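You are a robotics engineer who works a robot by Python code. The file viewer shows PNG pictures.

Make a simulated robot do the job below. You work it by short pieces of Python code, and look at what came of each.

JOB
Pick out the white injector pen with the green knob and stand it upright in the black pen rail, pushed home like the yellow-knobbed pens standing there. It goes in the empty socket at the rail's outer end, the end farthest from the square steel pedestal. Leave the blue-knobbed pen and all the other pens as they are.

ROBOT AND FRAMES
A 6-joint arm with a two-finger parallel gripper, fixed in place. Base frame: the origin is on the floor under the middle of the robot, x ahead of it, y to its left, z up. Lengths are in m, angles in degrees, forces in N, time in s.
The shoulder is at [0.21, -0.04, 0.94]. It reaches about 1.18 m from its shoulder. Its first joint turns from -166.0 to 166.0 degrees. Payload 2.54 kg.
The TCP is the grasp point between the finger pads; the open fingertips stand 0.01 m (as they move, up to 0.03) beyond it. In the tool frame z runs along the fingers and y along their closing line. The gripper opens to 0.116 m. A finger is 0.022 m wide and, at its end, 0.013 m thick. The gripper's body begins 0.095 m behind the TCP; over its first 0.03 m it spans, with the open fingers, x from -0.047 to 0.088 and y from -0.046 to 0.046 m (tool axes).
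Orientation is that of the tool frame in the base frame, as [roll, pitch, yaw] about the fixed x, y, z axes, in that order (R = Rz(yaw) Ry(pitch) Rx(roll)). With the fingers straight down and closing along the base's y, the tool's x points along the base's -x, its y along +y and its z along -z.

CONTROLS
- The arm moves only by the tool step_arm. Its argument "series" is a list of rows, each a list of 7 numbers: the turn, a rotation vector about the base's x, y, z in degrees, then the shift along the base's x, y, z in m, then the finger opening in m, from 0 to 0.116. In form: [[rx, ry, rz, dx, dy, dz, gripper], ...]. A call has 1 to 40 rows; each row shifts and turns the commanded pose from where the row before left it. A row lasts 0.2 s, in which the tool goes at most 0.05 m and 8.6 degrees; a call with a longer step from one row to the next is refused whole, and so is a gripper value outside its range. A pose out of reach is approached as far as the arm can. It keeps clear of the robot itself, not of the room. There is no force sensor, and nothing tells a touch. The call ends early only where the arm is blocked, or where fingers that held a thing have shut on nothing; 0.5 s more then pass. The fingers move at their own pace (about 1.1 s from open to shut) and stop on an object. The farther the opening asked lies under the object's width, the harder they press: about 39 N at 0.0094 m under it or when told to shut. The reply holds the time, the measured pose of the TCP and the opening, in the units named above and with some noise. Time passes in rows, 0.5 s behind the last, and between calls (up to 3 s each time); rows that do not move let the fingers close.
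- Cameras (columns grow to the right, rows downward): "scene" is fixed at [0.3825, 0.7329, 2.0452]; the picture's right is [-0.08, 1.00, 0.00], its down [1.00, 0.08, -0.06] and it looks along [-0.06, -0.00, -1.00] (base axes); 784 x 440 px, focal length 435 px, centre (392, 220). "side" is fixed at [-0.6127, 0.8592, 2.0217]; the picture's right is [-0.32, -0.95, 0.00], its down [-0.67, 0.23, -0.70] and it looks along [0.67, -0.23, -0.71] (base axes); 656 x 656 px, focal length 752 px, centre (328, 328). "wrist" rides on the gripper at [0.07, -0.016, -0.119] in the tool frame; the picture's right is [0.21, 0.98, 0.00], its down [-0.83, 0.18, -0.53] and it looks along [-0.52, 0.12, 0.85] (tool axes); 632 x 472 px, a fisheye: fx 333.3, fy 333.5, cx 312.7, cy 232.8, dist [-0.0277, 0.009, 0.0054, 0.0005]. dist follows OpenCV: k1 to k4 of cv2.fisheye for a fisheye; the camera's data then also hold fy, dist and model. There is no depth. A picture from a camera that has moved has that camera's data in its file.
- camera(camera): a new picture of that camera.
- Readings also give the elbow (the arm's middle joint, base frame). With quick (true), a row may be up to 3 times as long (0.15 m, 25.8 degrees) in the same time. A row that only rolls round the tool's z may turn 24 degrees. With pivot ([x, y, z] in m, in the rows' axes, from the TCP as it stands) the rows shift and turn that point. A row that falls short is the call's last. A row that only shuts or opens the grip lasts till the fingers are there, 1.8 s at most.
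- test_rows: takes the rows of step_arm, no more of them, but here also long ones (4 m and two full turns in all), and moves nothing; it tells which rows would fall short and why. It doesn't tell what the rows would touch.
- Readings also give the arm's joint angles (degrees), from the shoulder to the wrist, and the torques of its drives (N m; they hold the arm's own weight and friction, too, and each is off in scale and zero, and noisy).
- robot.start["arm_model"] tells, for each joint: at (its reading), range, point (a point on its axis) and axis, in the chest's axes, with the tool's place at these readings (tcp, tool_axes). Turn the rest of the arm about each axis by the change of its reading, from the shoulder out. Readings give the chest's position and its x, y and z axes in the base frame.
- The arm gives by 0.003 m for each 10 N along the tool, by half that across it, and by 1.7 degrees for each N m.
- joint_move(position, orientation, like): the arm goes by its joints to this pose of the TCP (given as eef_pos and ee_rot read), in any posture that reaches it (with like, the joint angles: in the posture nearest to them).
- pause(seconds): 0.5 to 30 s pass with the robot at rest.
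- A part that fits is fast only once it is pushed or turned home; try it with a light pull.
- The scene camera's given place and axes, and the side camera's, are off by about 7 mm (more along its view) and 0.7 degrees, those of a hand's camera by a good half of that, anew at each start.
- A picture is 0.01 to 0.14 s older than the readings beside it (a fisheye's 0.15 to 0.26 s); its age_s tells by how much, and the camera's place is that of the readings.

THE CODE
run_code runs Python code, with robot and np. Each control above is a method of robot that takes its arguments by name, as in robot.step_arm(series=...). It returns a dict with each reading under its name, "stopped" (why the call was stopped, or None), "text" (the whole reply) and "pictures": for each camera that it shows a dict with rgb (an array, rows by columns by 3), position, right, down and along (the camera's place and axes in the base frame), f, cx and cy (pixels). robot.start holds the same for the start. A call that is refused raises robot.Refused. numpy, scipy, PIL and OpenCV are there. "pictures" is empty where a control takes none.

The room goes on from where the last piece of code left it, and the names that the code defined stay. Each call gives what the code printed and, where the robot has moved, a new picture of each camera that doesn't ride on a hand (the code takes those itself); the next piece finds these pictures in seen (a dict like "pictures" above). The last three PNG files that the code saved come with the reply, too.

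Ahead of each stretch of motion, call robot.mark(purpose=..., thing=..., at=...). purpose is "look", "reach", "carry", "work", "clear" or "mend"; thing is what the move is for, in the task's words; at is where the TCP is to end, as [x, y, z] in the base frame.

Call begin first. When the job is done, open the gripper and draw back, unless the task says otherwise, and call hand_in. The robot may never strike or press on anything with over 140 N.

Request:
begin()

```text
The code runs in /workdir/runs/start0.
time: 0.0
eef_pos: [-0.0327, 0.4711, 1.1407]
ee_rot: [-179.9, 0.0, 180.0]
grip_width: 0.1161
joint angles: [-115.4, 9.0, 0.0, 88.9, 0.0, 90.0, 115.4]
joint torques: [-0.59, -13.69, 0.41, -14.34, -0.01, -0.03, 0.09]
elbow: [0.1803, 0.0211, 1.3799]
chest position: [0.2111, 0.0002, 0.9387]
chest axes: [[1.0, 0.0, -0.0003], [0.0, 1.0, -0.001], [0.0003, 0.001, 1.0]]
at 0 s; pictures: scene, side
```

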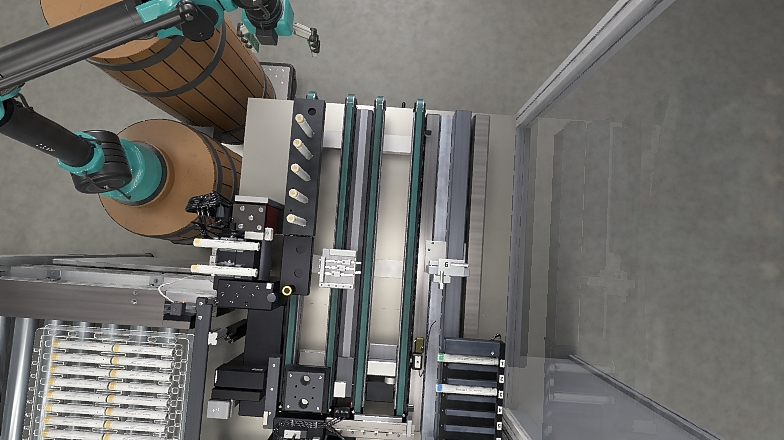

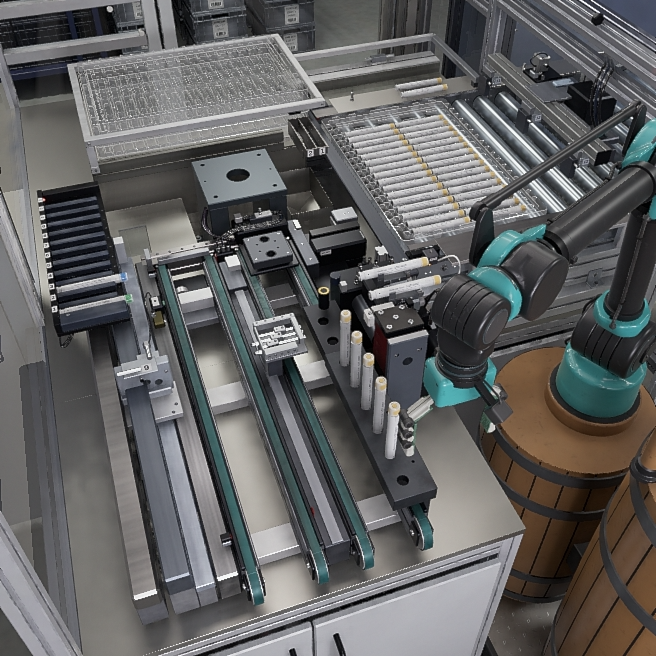

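```python
from PIL import Image
import cv2, json
s=robot.start
print(s.keys())
print(s['arm_model'])
for k,v in s['pictures'].items():
    print(k,{a:b for a,b in v.items() if a!='rgb'})
def crop(rgb,box,sc,name):
    im=Image.fromarray(rgb).crop(box)
    im=im.resize((im.width*sc,im.height*sc),Image.BICUBIC); im.save(name)
P=s['pictures']
crop(P['scene']['rgb'],(410,320,530,440),8,'a.png')
crop(P['side']['rgb'],(30,240,160,350),8,'b.png')
w=robot.camera(camera='wrist')
print(w['text'])
print({a:b for a,b in w['pictures']['wrist'].items() if a!='rgb'})
crop(w['pictures']['wrist']['rgb'],(0,0,632,472),2,'c.png')
```

```text
dict_keys(['stopped', 'text', 'time', 'eef_pos', 'ee_rot', 'grip_width', 'joint angles', 'joint torques', 'elbow', 'chest position', 'chest axes', 'pictures', 'arm_model'])
{'at': [-115.42, 9.01, 0.0, 88.89, 0.0, 90.0, 115.42], 'range': [[-164.0, 164.0], [-52.0, 84.0], [0.0, 0.0], [28.0, 167.0], [-164.0, 164.0], [-115.0, 115.0], [-172.0, 172.0]], 'point': [[-0.0002, -0.0408, -0.1593], [-0.0003, -0.0409, 0.0007], [-0.0093, -0.0221, 0.1326], [-0.0303, 0.0216, 0.4405], [-0.1997, 0.3782, 0.4484], [-0.2426, 0.4685, 0.4485], [-0.2426, 0.4685, 0.3835]], 'axis': [[0.0003, 0.001, -1.0], [0.0, 0.0, 0.0], [0.0, 0.0, 0.0], [0.0, 0.0, 0.0], [-0.4292, 0.9032, 0.0007], [-0.9032, -0.4292, -0.0007], [0.0003, 0.0011, -1.0]], 'slides': [False, False, False, False, False, False, False], 'tcp': [-0.2426, 0.4687, 0.2035], 'tool_axes': [[-1.0, 0.0, -0.0003], [0.0, 1.0, 0.0011], [0.0003, 0.0011, -1.0]]}
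scene {'position': array([0.3825, 0.7329, 2.0452]), 'right': array([-0.0757,  0.9971,  0.    ]), 'down': array([ 0.9954,  0.0755, -0.0589]), 'along': array([-0.0588, -0.0045, -0.9983]), 'f': 434.7, 'cx': 392.0, 'cy': 220.0, 'age_s': 0.062}
wrist {'position': array([-0.1019,  0.4566,  1.2588]), 'right': array([-2.165e-01,  9.763e-01, -5.000e-04]), 'down': array([0.8248, 0.1831, 0.5349]), 'along': array([ 0.5223,  0.1153, -0.8449]), 'f': 333.3, 'cx': 312.7, 'cy': 232.8, 'fy': 333.5, 'dist': array([-0.0277,  0.009 ,  0.0054,  0.0005]), 'model': 'fisheye', 'age_s': 0.223}
side {'position': array([-0.6127,  0.8592,  2.0217]), 'right': array([-0.3242, -0.946 ,  0.    ]), 'down': array([-0.6712,  0.23  , -0.7047]), 'along': array([ 0.6666, -0.2285, -0.7095]), 'f': 751.6, 'cx': 328.0, 'cy': 328.0, 'age_s': 0.072}
taken
{'position': array([-0.1019,  0.4566,  1.2588]), 'right': array([-2.165e-01,  9.763e-01, -5.000e-04]), 'down': array([0.8248, 0.1831, 0.5349]), 'along': array([ 0.5223,  0.1153, -0.8449]), 'f': 333.3, 'cx': 312.7, 'cy': 232.8, 'fy': 333.5, 'dist': array([-0.0277,  0.009 ,  0.0054,  0.0005]), 'model': 'fisheye', 'age_s': 0.223}
at 0 s; pictures: a.png, b.png, c.png
```

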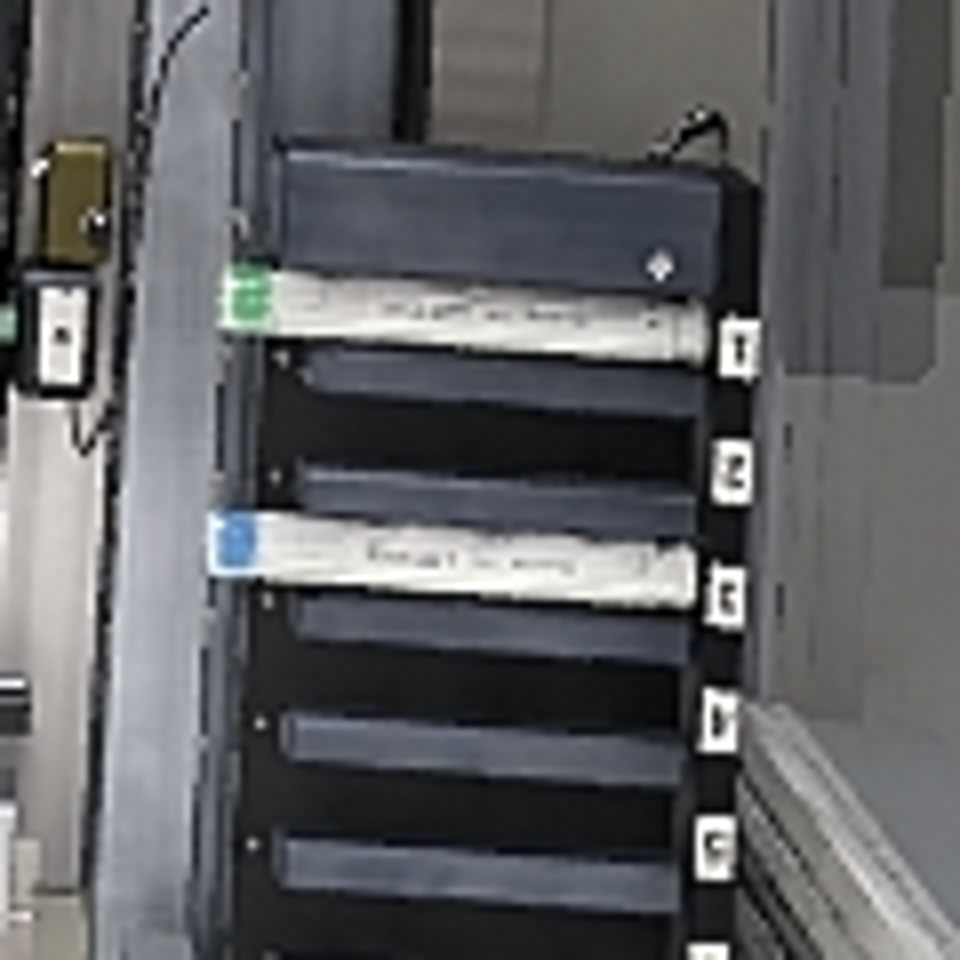

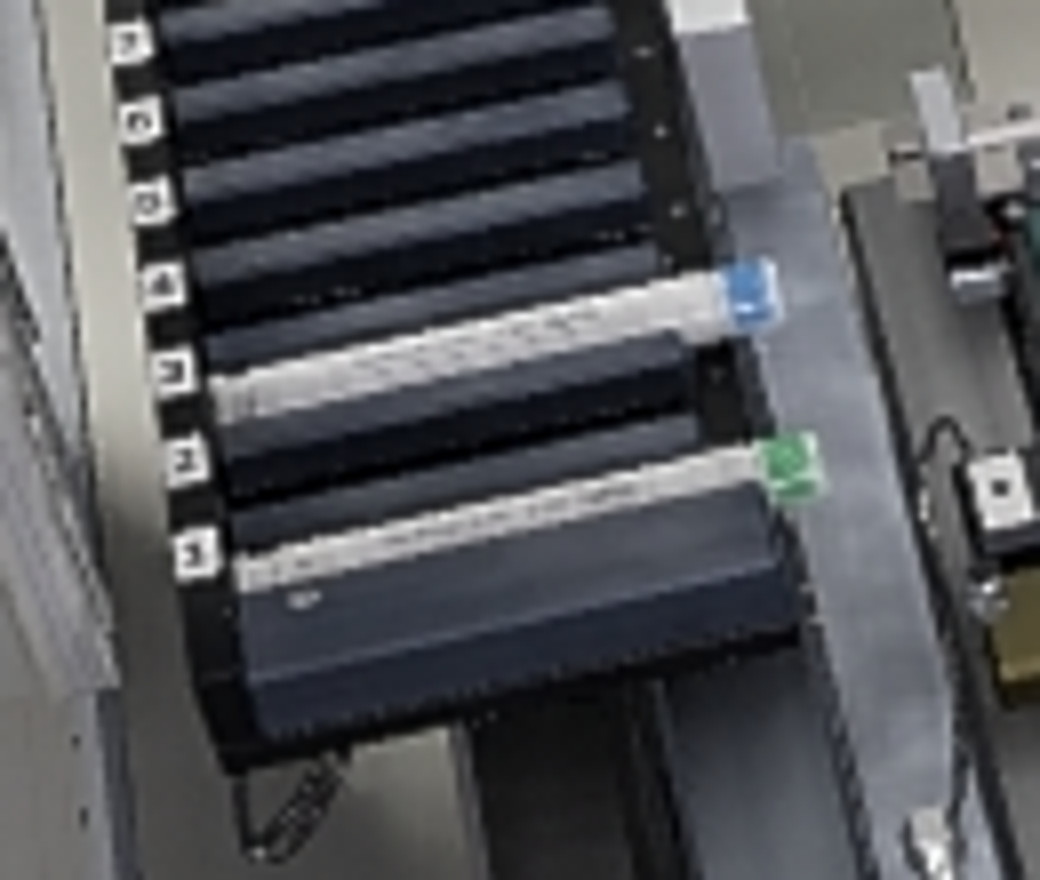

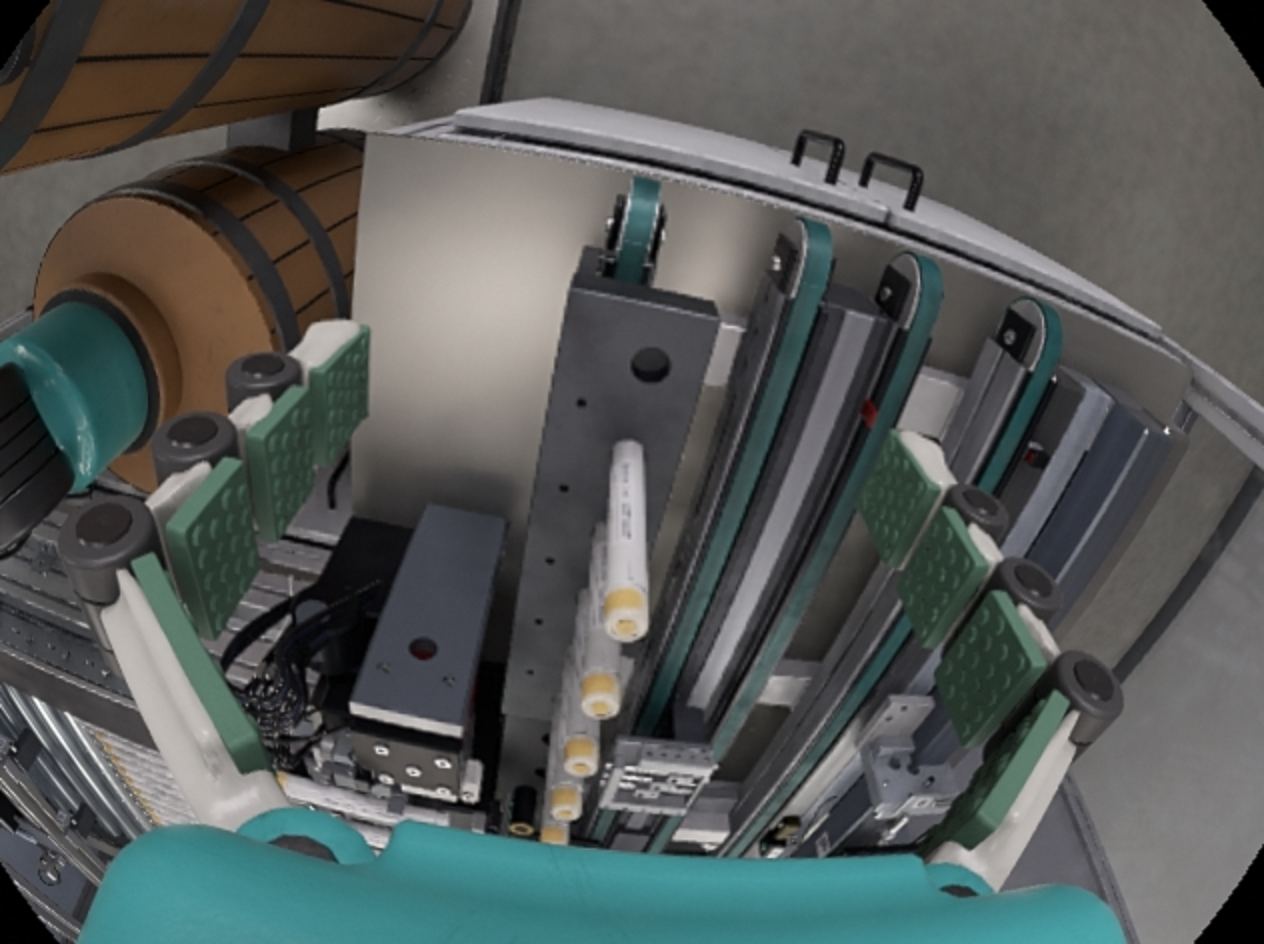

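```python
W0=w['pictures']['wrist']; SC=P['scene']; SI=P['side']
def ray(c,u,v):
    if c.get('model')=='fisheye':
        K=np.array([[c['f'],0,c['cx']],[0,c['fy'],c['cy']],[0,0,1]])
        x,y=cv2.fisheye.undistortPoints(np.array([[[u,v]]],float),K,np.array(c['dist'],float))[0,0]
    else:
        x=(u-c['cx'])/c['f']; y=(v-c['cy'])/c['f']
    d=x*np.array(c['right'])+y*np.array(c['down'])+np.array(c['along'])
    return np.array(c['position']),d/np.linalg.norm(d)
def proj(c,p):
    d=np.array(p)-c['position']; x,y,z=d@c['right'],d@c['down'],d@c['along']
    if c.get('model')=='fisheye':
        r=np.hypot(x,y); th=np.arctan2(r,z); k=c['dist']
        td=th*(1+k[0]*th**2+k[1]*th**4+k[2]*th**6+k[3]*th**8)
        return np.array([c['cx']+c['f']*td*x/r,c['cy']+c['fy']*td*y/r])
    return np.array([c['cx']+c['f']*x/z,c['cy']+c['f']*y/z])
def tri(obs):
    A=np.zeros((3,3));b=np.zeros(3)
    for c,u,v in obs:
        o,d=ray(c,u,v); M=np.eye(3)-np.outer(d,d); A+=M;b+=M@o
    p=np.linalg.solve(A,b)
    return p.round(4),[ (proj(c,p)-[u,v]).round(1) for c,u,v in obs]
def onz(c,u,v,z):
    o,d=ray(c,u,v); return o+d*(z-o[2])/d[2]
crop(SC['rgb'],(260,80,350,240),6,'a.png')
crop(SI['rgb'],(320,360,460,520),7,'b.png')
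crop(W0['rgb'],(260,110,380,340),5,'c.png')
```

```text
at 0 s; pictures: a.png, b.png, c.png
```

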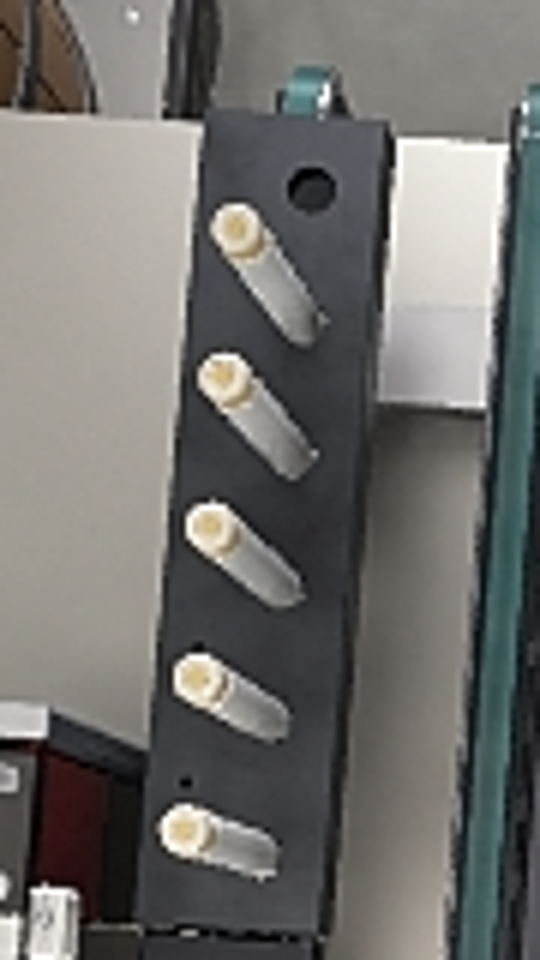

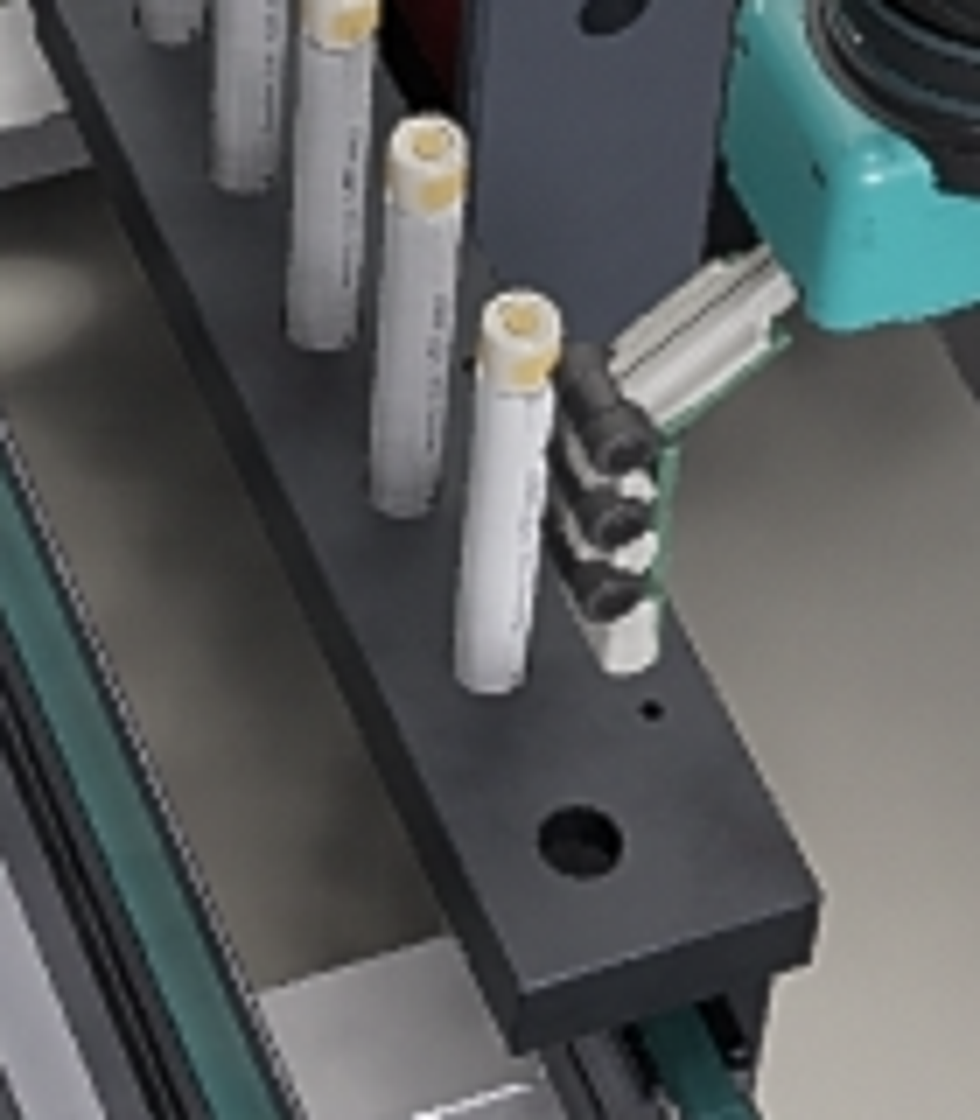

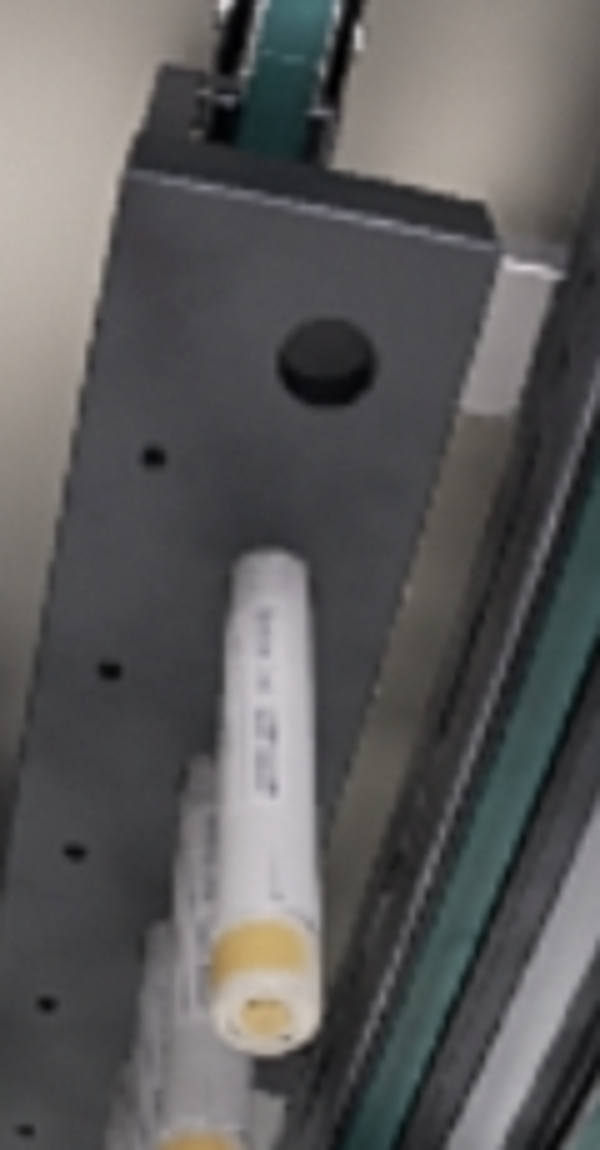

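```python
print('socket',tri([(SC,312,111.5),(SI,403,480.3),(W0,325.4,182.4)]),tri([(SC,312,111.5),(SI,403,480.3)]))
print('top1',tri([(SC,299.3,118),(SI,394.3,405.7),(W0,313.4,313.2)]),tri([(SC,299.3,118),(SI,394.3,405.7)]))
print('top2',tri([(SC,260+223/6,80+377/6),(SI,320+428/7,360+143/7),(W0,300,354)]))
print('corner +y',tri([(SC,260+388/6,80+122/6),(SI,320+522/7,360+993/7),(W0,260+497/5,110+245/5)]))
print('corner -y',tri([(SC,260+206/6,80+110/6),(SI,320+820/7,360+895/7),(W0,260+127/5,110+172/5)]))
print('g knob',tri([(SC,437.75,357),(SI,132.5,297.75)]))
print('g tip',tri([(SC,498.5,361.6),(SI,59.6,313)]))
print('b knob',tri([(SC,410+210/8,320+541/8),(SI,30+776/8,240+290/8)]))
print('b tip',tri([(SC,410+696/8,320+578/8),(SI,30+215/8,240+405/8)]))
print('block c1',tri([(SC,410+288/8,320+155/8),(SI,30+778/8,240+563/8)]))
print('block c2',tri([(SC,410+718/8,320+187/8),(SI,30+250/8,240+683/8)]))
print('screw',tri([(SC,410+660/8,320+266/8),(SI,30+303/8,240+599/8)]))
print('label1',tri([(SC,410+739/8,320+348/8),(SI,30+196/8,240+553/8)]))
print('label3',tri([(SC,410+725/8,320+595/8),(SI,30+174/8,240+372/8)]))
print('rib12 end',tri([(SC,410+303/8,320+365/8),(SI,30+697/8,240+428/8)]))
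print('rib23 end',tri([(SC,410+298/8,320+485/8),(SI,30+682/8,240+345/8)]))
crop(SC['rgb'],(380,200,620,440),4,'a.png')
crop(SI['rgb'],(0,160,240,440),4,'b.png')
crop(SI['rgb'],(400,100,656,470),3,'c.png')
```

```text
socket (array([0.0422, 0.4985, 0.9093]), [array([ 1.8, -0.5]), array([-1. , -2.1]), array([-4. , -2.8])]) (array([0.0419, 0.4943, 0.9019]), [array([0.7, 0.2]), array([ 1. , -0.3])])
top1 (array([0.1014, 0.4997, 1.0514]), [array([ 1.7, -0.9]), array([-0.8, -4.3]), array([-2.8, -6.5])]) (array([0.1009, 0.4953, 1.0401]), [array([0.9, 0.2]), array([ 1.3, -0.4])])
top2 (array([0.1597, 0.4998, 1.0531]), [array([ 1.6, -1.1]), array([-0.7, -4.7]), array([-1.8, -6.3])])
corner +y (array([0.0078, 0.5288, 0.9068]), [array([ 1.7, -0.8]), array([-1.2, -1.7]), array([-4.6, -2. ])])
corner -y (array([0.0097, 0.4467, 0.9043]), [array([ 1.5, -0.1]), array([-0.4, -1.2]), array([-3.2, -1.8])])
g knob (array([0.6586, 0.8723, 0.9084]), [array([0.2, 0. ]), array([ 0.3, -0. ])])
g tip (array([0.6574, 1.0268, 0.9119]), [array([-0.2, -0.1]), array([-0.2, -0. ])])
b knob (array([0.7365, 0.8737, 0.9062]), [array([ 0., -0.]), array([ 0.1, -0. ])])
b tip (array([0.735 , 1.0276, 0.9095]), [array([-0.6, -0.2]), array([-0.6, -0. ])])
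block c1 (array([0.6102, 0.8887, 0.9195]), [array([ 0.1, -0. ]), array([ 0.2, -0. ])])
block c2 (array([0.6098, 1.0255, 0.9194]), [array([-0.2, -0.1]), array([-0.2, -0. ])])
screw (array([0.6357, 1.0088, 0.9206]), [array([ 0.1, -0. ]), array([0.1, 0. ])])
label1 (array([0.6583, 1.0339, 0.9246]), [array([-0.1, -0.1]), array([-0.1, -0. ])])
label3 (array([0.7355, 1.0342, 0.9232]), [array([-0.3, -0.1]), array([-0.3, -0. ])])
rib12 end (array([0.6774, 0.9005, 0.913 ]), [array([0.7, 0.1]), array([ 0.9, -0. ])])
rib23 end (array([0.7155, 0.9008, 0.9112]), [array([0.3, 0.1]), array([ 0.5, -0. ])])
at 0 s; pictures: a.png, b.png, c.png
```

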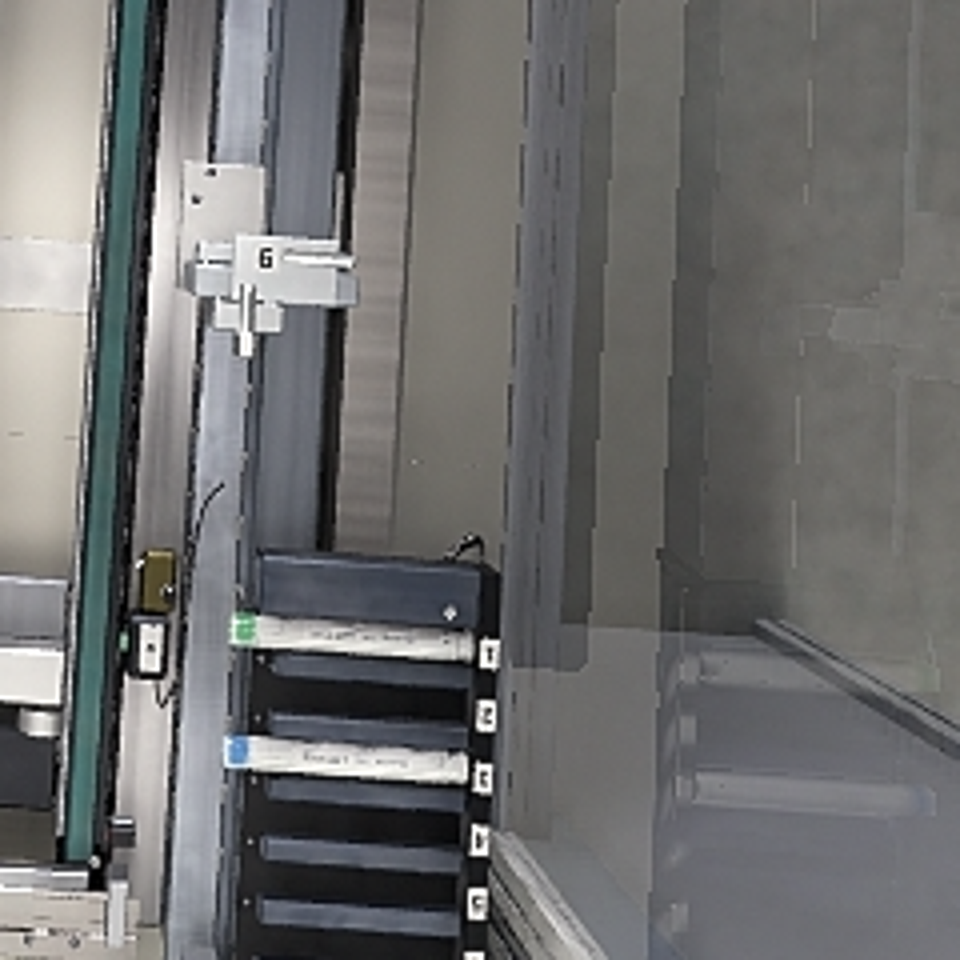

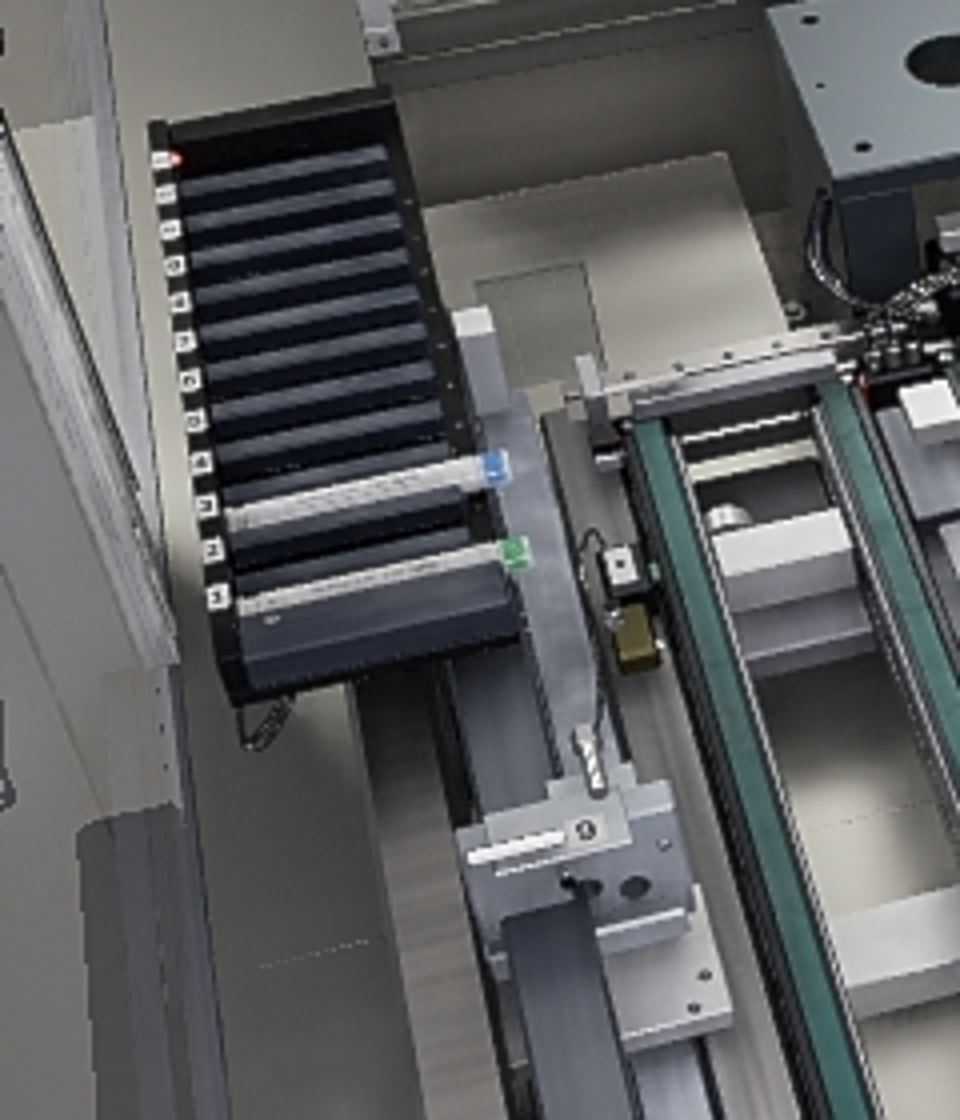

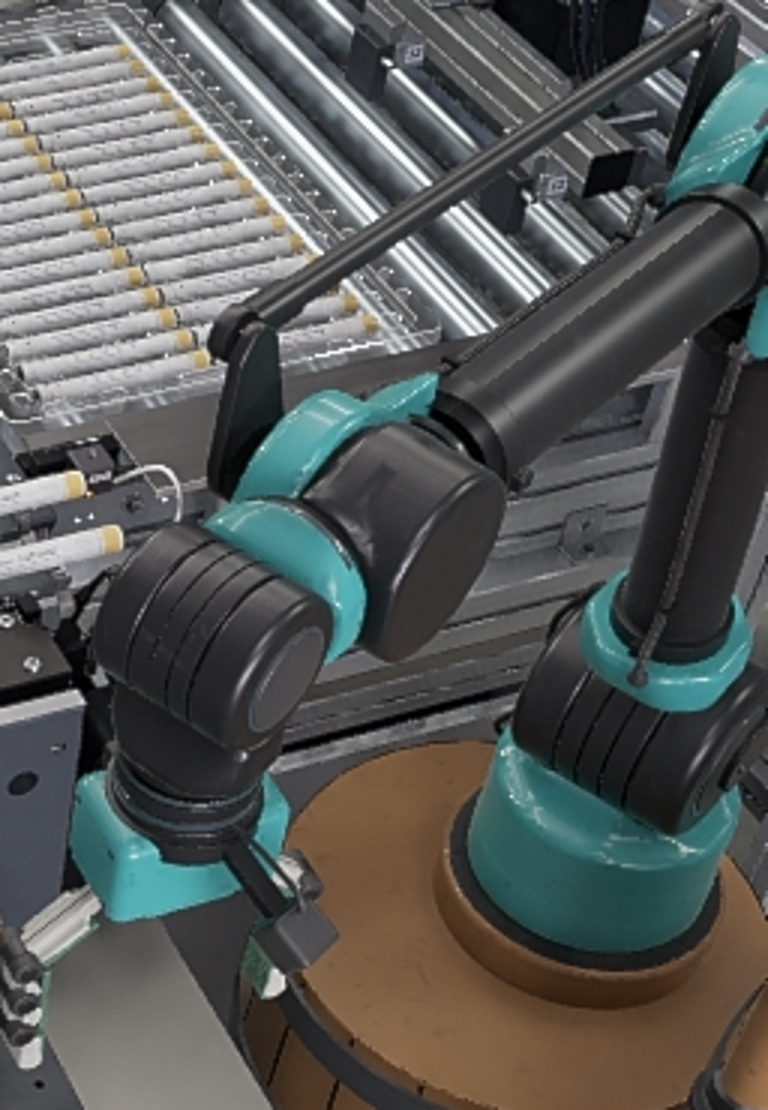

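```python
from scipy.spatial.transform import Rotation as Rot, Slerp
print('sensor',tri([(SC,410+62/8,320+335/8),(SI,30+1001/8,240+488/8)]))
print('9 label',tri([(SC,380+266/4,200+258/4),(SI,586/4,160+830/4)]))
print('pin tip',tri([(SC,380+246/4,200+352/4),(SI,585/4,160+732/4)]))
print('rod tip',tri([(SC,380+352/4,200+262/4),(SI,470/4,160+857/4)]))
print('greenled',tri([(SC,410+4/8,320+325/8),(SI,654/4,160+572/4)]))
SH=np.array([0.2109,-0.0407,0.9394]); L1=0.4452; L2=0.4948; L3=0.245
def Rz(a): return Rot.from_euler('z',a,degrees=True).as_matrix()
def Ry(a): return Rot.from_euler('y',a,degrees=True).as_matrix()
def Rx(a): return Rot.from_euler('x',a,degrees=True).as_matrix()
R0=np.diag([-1.,1,-1])
def ik(p,R):
    wc=np.array(p)-L3*R[:,2]-SH
    az=np.degrees(np.arctan2(wc[1],wc[0])); r=np.hypot(wc[0],wc[1]); d=np.linalg.norm(wc)
    ph=np.degrees(np.arctan2(r,wc[2]))
    q2=ph-np.degrees(np.arccos((L1**2+d*d-L2**2)/(2*L1*d))); q4=ph+np.degrees(np.arccos((L2**2+d*d-L1**2)/(2*L2*d)))
    F=Rz(az)@Ry(q4)
    e=Rot.from_matrix(F.T@R).as_euler('ZYZ',degrees=True)
    return np.round([-az,q2,q4,*e],1)
print(ik(s['eef_pos'],R0))
for a in (45,60,70,80):
    Rp=Rx(a)@Rz(-90)@R0
    print(a,'pick',ik(np.array([0.658,0.882,0.91])-0.03*Rp[:,2],Rp), 'pre',ik(np.array([0.658,0.882,0.91])-0.12*Rp[:,2],Rp))
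    for yaw in (0,45,90,135,180,-135,-90,-45):
        Rq=Rz(yaw)@Rx(-90)@Rp
        print('   place',yaw,ik(np.array([0.042,0.497,1.04])-0.03*Rq[:,2],Rq))
```

```text
sensor (array([0.6875, 0.8259, 0.8591]), [array([0.2, 0. ]), array([ 0.3, -0. ])])
9 label (array([0.4198, 0.8757, 0.9352]), [array([0.4, 0. ]), array([ 0.6, -0. ])])
pin tip (array([0.4793, 0.8659, 0.9416]), [array([0.2, 0. ]), array([ 0.3, -0. ])])
rod tip (array([0.4182, 0.9305, 0.9374]), [array([0.6, 0.1]), array([ 0.9, -0. ])])
greenled (array([0.6892, 0.8079, 0.846 ]), [array([0.5, 0.1]), array([ 0.7, -0. ])])
[-115.5    9.3   89.2    0.    90.8  115.5]
45 pick [-58.5  55.6 100.1  32.   44.2 132.4] pre [-56.1  44.8 100.1  33.7  45.4 129.5]
   place 0 [-103.    35.9   97.6   11.3  126.1 -164. ]
   place 45 [-114.4   34.5   98.4  -17.4  123.5  155.3]
   place 90 [-124.    22.2  103.7  -36.9  102.5  124.4]
   place 135 [-127.4    4.1  107.5  -47.3   72.4   97.5]
   place 180 [-116.2  -11.9  106.5  -32.1   36.    46.1]
   place -135 [-94.5  -9.3 107.   41.5  43.9 -63.6]
   place -90 [ -87.3    8.4  107.1   45.8   79.9 -104.1]
   place -45 [ -92.7   25.6  102.4   33.4  108.3 -130.5]
60 pick [-56.8  52.1 109.5  64.2  31.7 101.5] pre [-53.6  41.2 111.6  67.9  33.7  95.8]
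   place 0 [-104.    27.3   96.6    7.5  112.5 -164.9]
   place 45 [-112.7   26.3   97.   -11.7  110.7  156.3]
   place 90 [-119.7   17.2  100.1  -25.9   95.3  120.8]
   place 135 [-121.1    4.   102.3  -30.6   72.5   84.2]
   place 180 [-112.9   -6.4  102.1  -14.5   50.8   29.4]
   place -135 [-99.2  -4.8 102.2  21.   54.5 -44.5]
   place -90 [-93.3   7.1 102.   30.7  77.9 -93.2]
   place -45 [ -96.4   19.8   99.3   23.4   99.6 -128.5]
70 pick [-56.1  52.2 114.9  91.9  31.7  74.8] pre [-52.4  41.9 118.5  95.4  35.2  68.6]
   place 0 [-105.    21.4   96.4    5.2  102.9 -164.7]
   place 45 [-111.3   20.7   96.7   -8.1  101.6  155.9]
   place 90 [-116.1   14.2   98.4  -17.9   90.6  117.3]
   place 135 [-116.5    5.    99.8  -19.7   74.5   75.9]
   place 180 [-110.8   -1.6  100.    -8.    61.4   23.5]
   place -135 [-102.3   -0.7  100.    11.9   63.5  -36.5]
   place -90 [-97.9   7.1  99.6  20.2  78.2 -85.9]
   place -45 [ -99.6   16.    98.    16.2   93.7 -126. ]
80 pick [-55.6  53.9 119.5 114.1  37.6  53.8] pre [-51.6  44.7 124.8 116.   42.9  48.5]
   place 0 [-106.1   15.4   96.7    2.8   92.9 -164. ]
   place 45 [-109.5   15.    96.8   -4.3   92.2  154.7]
   place 90 [-111.9   11.6   97.5   -9.3   86.3  112.9]
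   place 135 [-111.9    6.9   98.2   -9.4   78.    68.6]
   place 180 [-109.     3.7   98.5   -3.4   72.1   19.8]
   place -135 [-105.     4.2   98.4    5.2   72.9  -31.1]
   place -90 [-102.7    7.9   98.1    9.9   79.9  -78.9]
   place -45 [-103.3   12.5   97.3    8.5   88.  -122.4]
at 0 s; pictures: none, as the robot has not moved
```

```python
def snap(cam,n=4):
    ps=[robot.camera(camera=cam)['pictures'][cam] for i in range(n)]
    c=dict(ps[-1]); c['rgb']=np.mean([p['rgb'].astype(float) for p in ps],0).round().astype(np.uint8)
    return c
def snapall(r):
    return dict(scene=snap('scene'),side=snap('side'),wrist=snap('wrist'),r={k:v for k,v in r.items() if k!='pictures'},cmd=(cmd_p.copy(),cmd_R.copy()))
cmd_p=np.array(s['eef_pos'],float); cmd_R=R0.copy(); cmd_g=0.116
print(w.keys())
V=[snapall(s)]
print(np.abs(V[0]['wrist']['rgb'].astype(float)-W0['rgb']).mean(), V[0]['wrist']['position'])
def plan(p1,R1,g1,n,ctrl=(),rspan=(0,1),gspan=(0,1)):
    pts=[cmd_p]+[np.array(c,float) for c in ctrl]+[np.array(p1,float)]
    def bez(t):
        q=list(pts)
        while len(q)>1: q=[a*(1-t)+b*t for a,b in zip(q,q[1:])]
        return q[0]
    sm=lambda t:(lambda u:u*u*(3-2*u))(np.clip(t,0,1))
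    rv=Rot.from_matrix(R1@cmd_R.T).as_rotvec(degrees=True)
    rows=[];pp=cmd_p;ps=0
    for i in range(1,n+1):
        t=i/n; p=bez(sm(t)); sr=sm((t-rspan[0])/(rspan[1]-rspan[0]))
        g=cmd_g+(g1-cmd_g)*np.clip((t-gspan[0])/(gspan[1]-gspan[0]),0,1)
        rows.append([*map(float,rv*(sr-ps)),*map(float,p-pp),float(g)]); pp=p; ps=sr
    return rows
def go(rows,**kw):
    global cmd_p,cmd_R,cmd_g,last
    r=robot.step_arm(series=rows,**kw)
    for row in rows:
        cmd_R=Rot.from_rotvec(row[:3],degrees=True).as_matrix()@cmd_R; cmd_p=cmd_p+np.array(row[3:6]); cmd_g=row[6]
    print(r['text']); print('cmd',cmd_p.round(4),Rot.from_matrix(cmd_R).as_euler('xyz',degrees=True).round(2))
    last=r
    return r
Rp=Rx(65)@Rz(-90)@R0
rows=plan([0.658,0.765,0.985],Rp,0.04,27,ctrl=[(0.2,0.62,1.19),(0.6,0.68,1.12)],gspan=(0.1,0.6))
print(np.linalg.norm(np.array(rows)[:,3:6],axis=1).max(),np.linalg.norm(np.array(rows)[:,:3],axis=1).max())
print(robot.test_rows(series=rows)['text'])
p=cmd_p.copy();R=cmd_R.copy()
for row in rows:
    R=Rot.from_rotvec(row[:3],degrees=True).as_matrix()@R; p=p+row[3:6]; print(p.round(3),ik(p,R))
```

```text
dict_keys(['stopped', 'text', 'taken', 'pictures'])
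2.1903092147607808 [-0.1019  0.4566  1.2588]
0.04954371348338652 5.929487322389805
every row is in reach
[-0.03   0.473  1.141] [-1.151e+02  9.200e+00  8.910e+01  1.000e-01  9.060e+01  1.154e+02]
[-0.022  0.478  1.143] [-114.     9.    89.     0.4   90.   115.2]
[-0.008  0.486  1.145] [-112.2    8.5   88.8    0.9   88.9  114.9]
[0.01  0.497 1.148] [-109.8    8.    88.6    1.6   87.5  114.5]
[0.034 0.509 1.151] [-106.7    7.5   88.4    2.7   85.8  113.8]
[0.062 0.523 1.154] [-103.     7.    88.3    4.1   83.6  112.9]
[0.095 0.539 1.156] [-98.9   6.7  88.4   5.9  81.3 111.8]
[0.132 0.555 1.156] [-94.3   6.6  88.7   8.1  78.6 110.4]
[0.173 0.571 1.156] [-89.3   6.9  89.2  10.9  75.8 108.8]
[0.217 0.587 1.154] [-84.3   7.6  90.   14.   72.9 107.1]
[0.262 0.603 1.15 ] [-79.2   8.8  91.   17.6  70.  105.2]
[0.309 0.619 1.144] [-74.4  10.4  92.3  21.6  67.1 103.4]
[0.355 0.635 1.136] [-69.9  12.5  93.8  25.8  64.2 101.7]
[0.401 0.649 1.127] [-65.9  15.   95.4  30.2  61.4 100.1]
[0.444 0.663 1.116] [-62.5  17.7  97.1  34.7  58.5  98.7]
[0.484 0.677 1.104] [-59.6  20.5  98.9  39.2  55.7  97.5]
[0.521 0.69  1.09 ] [-57.2  23.4 100.7  43.8  52.9  96.4]
[0.553 0.702 1.076] [-55.4  26.1 102.5  48.4  50.2  95.4]
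[0.58  0.713 1.061] [-54.   28.7 104.3  52.9  47.4  94.3]
[0.603 0.724 1.047] [-53.1  31.1 106.   57.5  44.7  93.1]
[0.621 0.734 1.033] [-52.6  33.1 107.7  61.9  42.2  91.8]
[0.634 0.743 1.02 ] [-52.3  34.9 109.2  66.3  39.9  90.4]
[0.644 0.75  1.008] [-52.2  36.4 110.6  70.4  37.9  88.8]
[0.651 0.756 0.999] [-52.3  37.6 111.7  74.   36.3  87.3]
[0.655 0.761 0.991] [-52.4  38.4 112.6  76.9  35.1  86. ]
[0.657 0.764 0.987] [-52.5  39.  113.2  78.8  34.4  85.1]
[0.658 0.765 0.985] [-52.5  39.1 113.4  79.4  34.1  84.7]
at 0 s; pictures: scene, side
```

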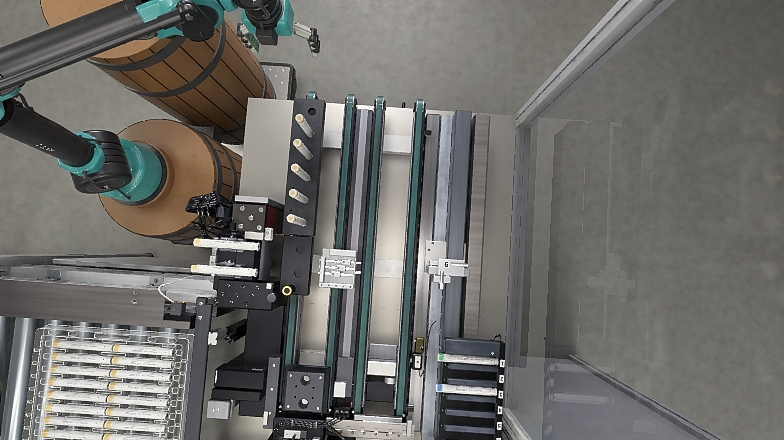

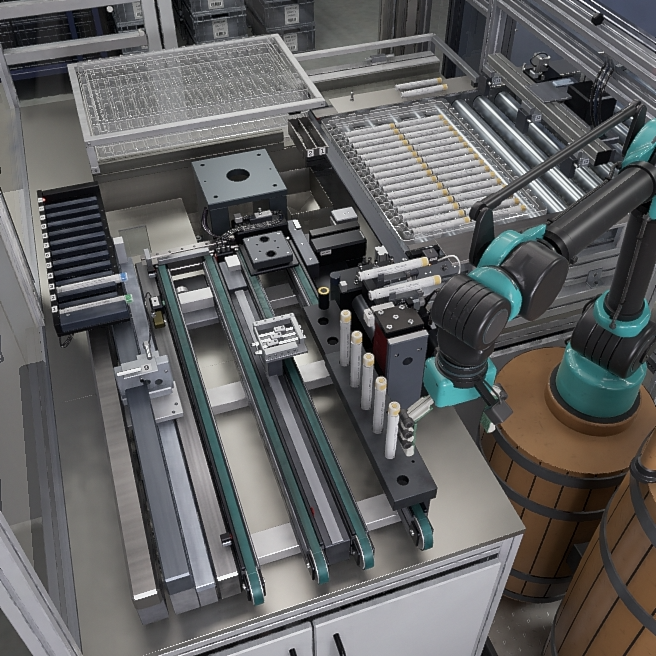

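```python
print('plate',tri([(SC,305,390),(SI,265,247)]))
print('post',tri([(SC,287,290),(SI,324,290)]))
print('pallet',tri([(SC,340,268),(SI,279,335)]))
print('tower',tri([(SC,250,215),(SI,397,319)]))
print('lying pen',tri([(SC,197,242),(SI,436,280)]))
crop(V[0]['side']['rgb'],(170,130,450,400),4,'a.png')
crop(V[0]['scene']['rgb'],(180,190,430,440),4,'b.png')
```

```text
plate (array([0.7808, 0.5373, 0.8695]), [array([2. , 0.3]), array([ 2.2, -0.5])])
post (array([0.514 , 0.4797, 0.9408]), [array([0.9, 0.1]), array([ 1.1, -0.3])])
pallet (array([0.4508, 0.602 , 0.9042]), [array([ 0.1, -0. ]), array([ 0.1, -0. ])])
tower (array([0.335 , 0.3877, 0.9922]), [array([1.7, 0.3]), array([ 2. , -0.7])])
lying pen (array([0.4097, 0.2697, 0.9982]), [array([2.2, 0.4]), array([ 2.2, -1. ])])
at 0 s; pictures: a.png, b.png
```

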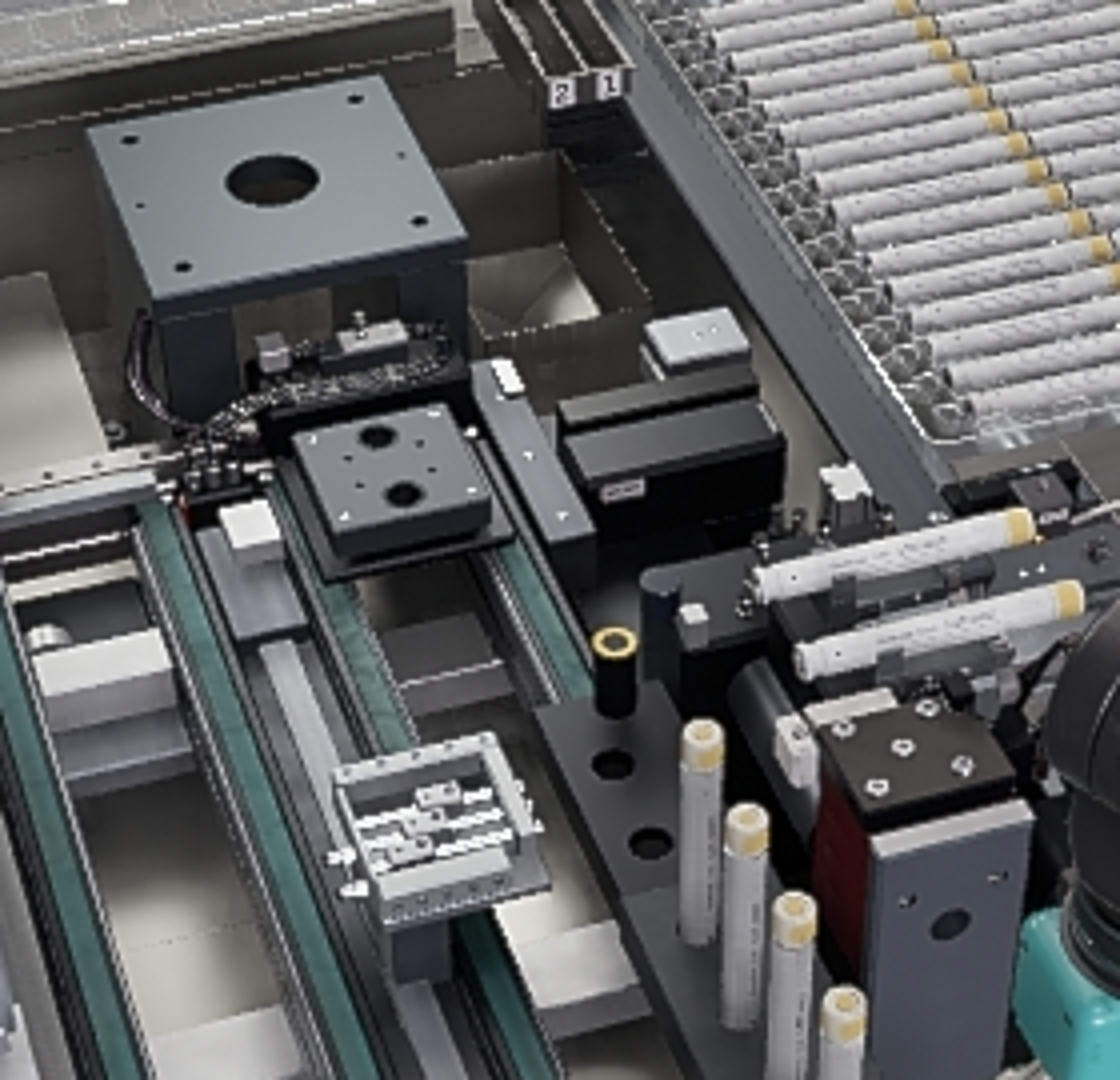

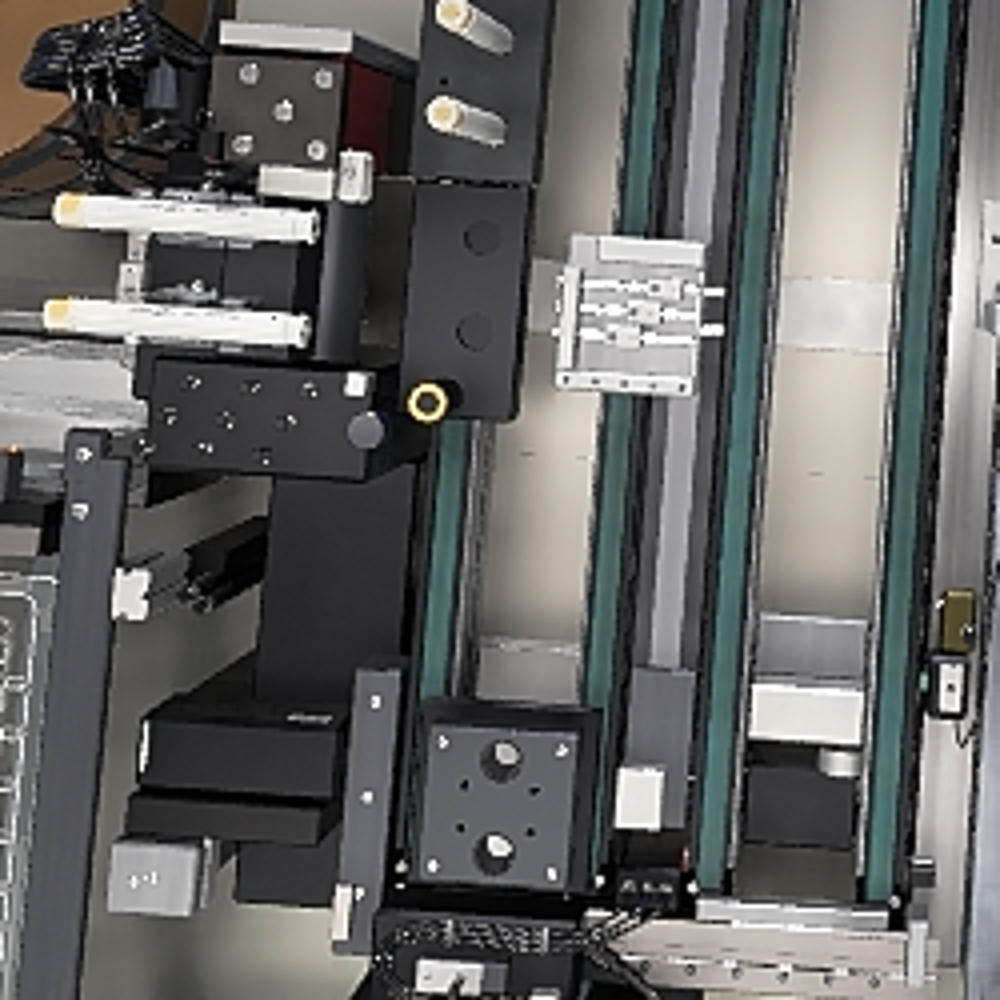

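```python
robot.mark(purpose='reach',thing='white injector pen with the green knob',at=[0.658,0.765,0.985])
r=go(rows)
V.append(snapall(r))
crop(V[1]['wrist']['rgb'],(0,0,632,472),2,'a.png')
print({a:b for a,b in V[1]['wrist'].items() if a!='rgb'})
```

```text
time: 6.4
eef_pos: [0.6597, 0.7644, 0.9878]
ee_rot: [179.2, -64.8, 90.8]
grip_width: 0.0415
joint angles: [-52.3, 40.0, 0.0, 118.2, 52.5, 44.3, 118.4]
joint torques: [-0.95, -24.09, -0.07, -13.93, 0.92, -0.54, 0.08]
elbow: [0.3818, 0.186, 1.2796]
joints allow a turn about the tool's z of: [50.0, -290.0]
chest position: [0.2107, 0.0009, 0.9378]
chest axes: [[1.0, 0.0, -0.0008], [0.0, 1.0, -0.0016], [0.0008, 0.0016, 1.0]]
cmd [0.658 0.765 0.985] [180. -65.  90.]
{'position': array([0.6448, 0.6883, 1.1003]), 'right': array([0.9753, 0.0941, 0.1997]), 'down': array([ 0.1866, -0.8347, -0.5182]), 'along': array([ 0.118 ,  0.5427, -0.8316]), 'f': 333.3, 'cx': 312.7, 'cy': 232.8, 'fy': 333.5, 'dist': array([-0.0277,  0.009 ,  0.0054,  0.0005]), 'model': 'fisheye', 'age_s': 0.227}
at 6 s; pictures: scene, side, a.png
```

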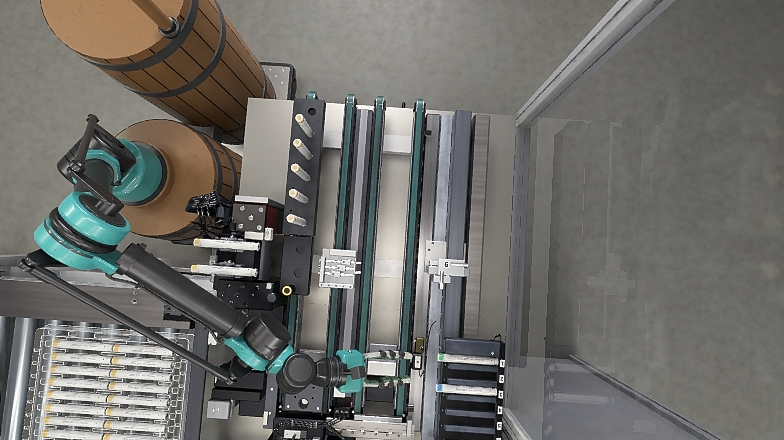

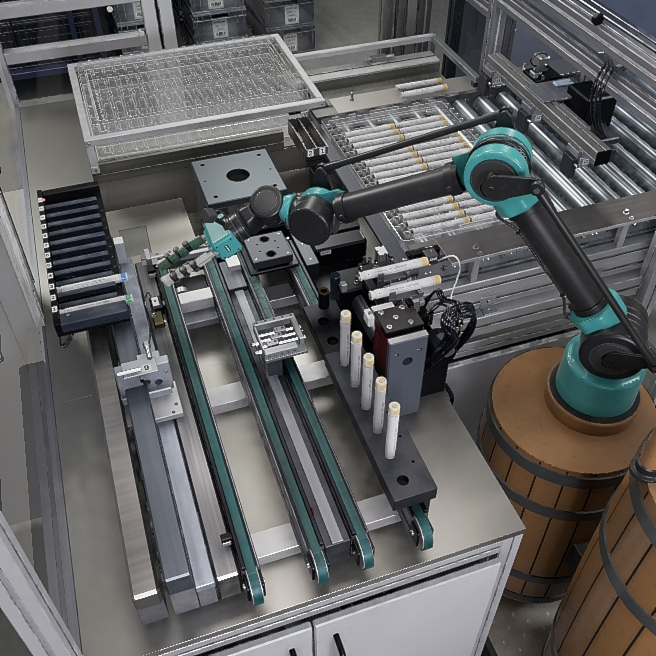

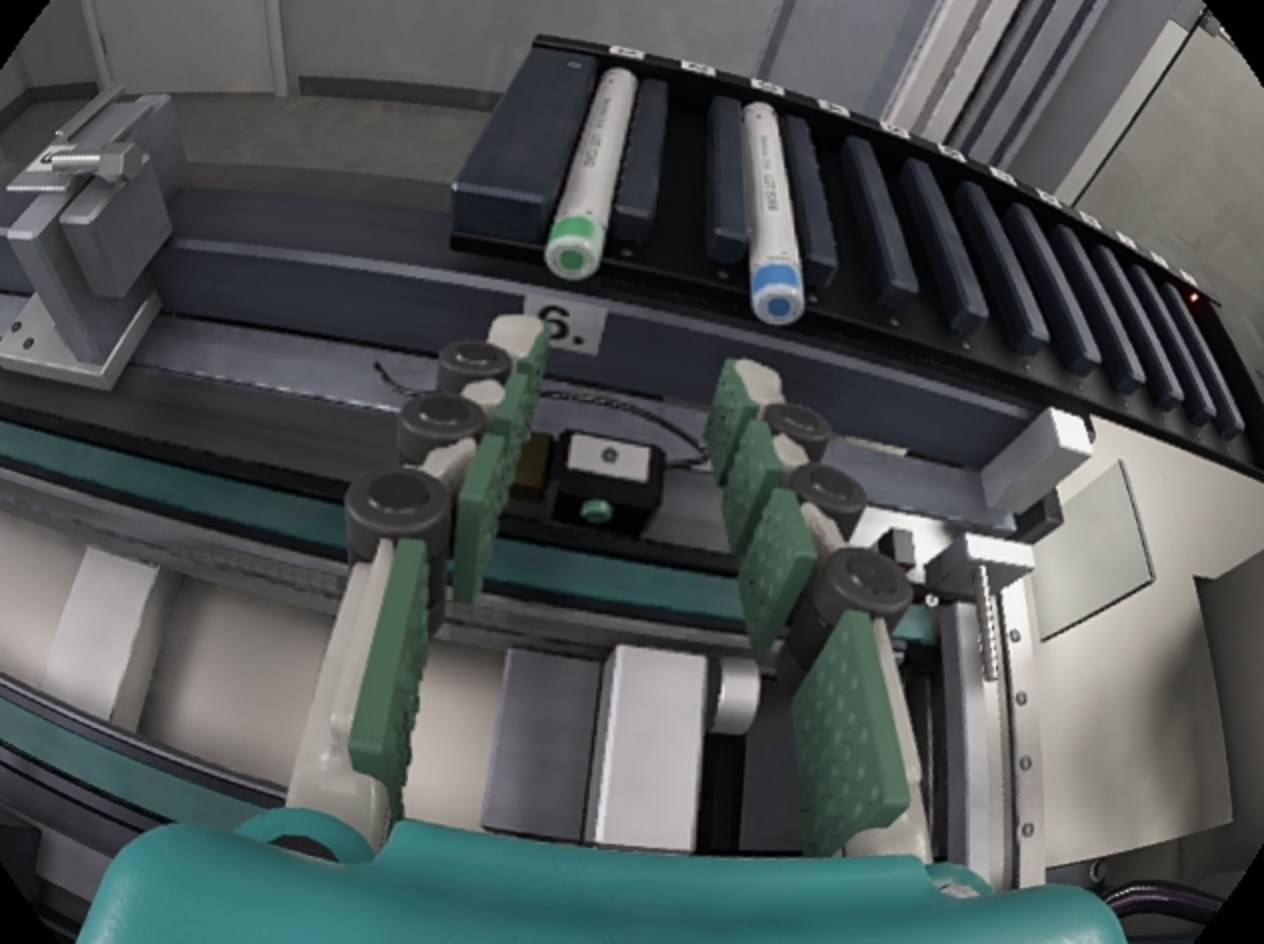

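```python
V[1]=snapall(r)
for i in range(3):
    c=robot.camera(camera='wrist')['pictures']['wrist']; print(c['position'],c['along'])
crop(V[1]['wrist']['rgb'],(210,10,430,240),5,'a.png')
crop(V[1]['scene']['rgb'],(330,330,520,410),7,'b.png')
crop(V[1]['side']['rgb'],(100,210,250,330),8,'c.png')
```

```text
[0.6448 0.6883 1.1003] [ 0.118   0.5427 -0.8316]
[0.6448 0.6883 1.1003] [ 0.118   0.5427 -0.8316]
[0.6448 0.6883 1.1003] [ 0.118   0.5427 -0.8316]
at 6 s; pictures: a.png, b.png, c.png
```

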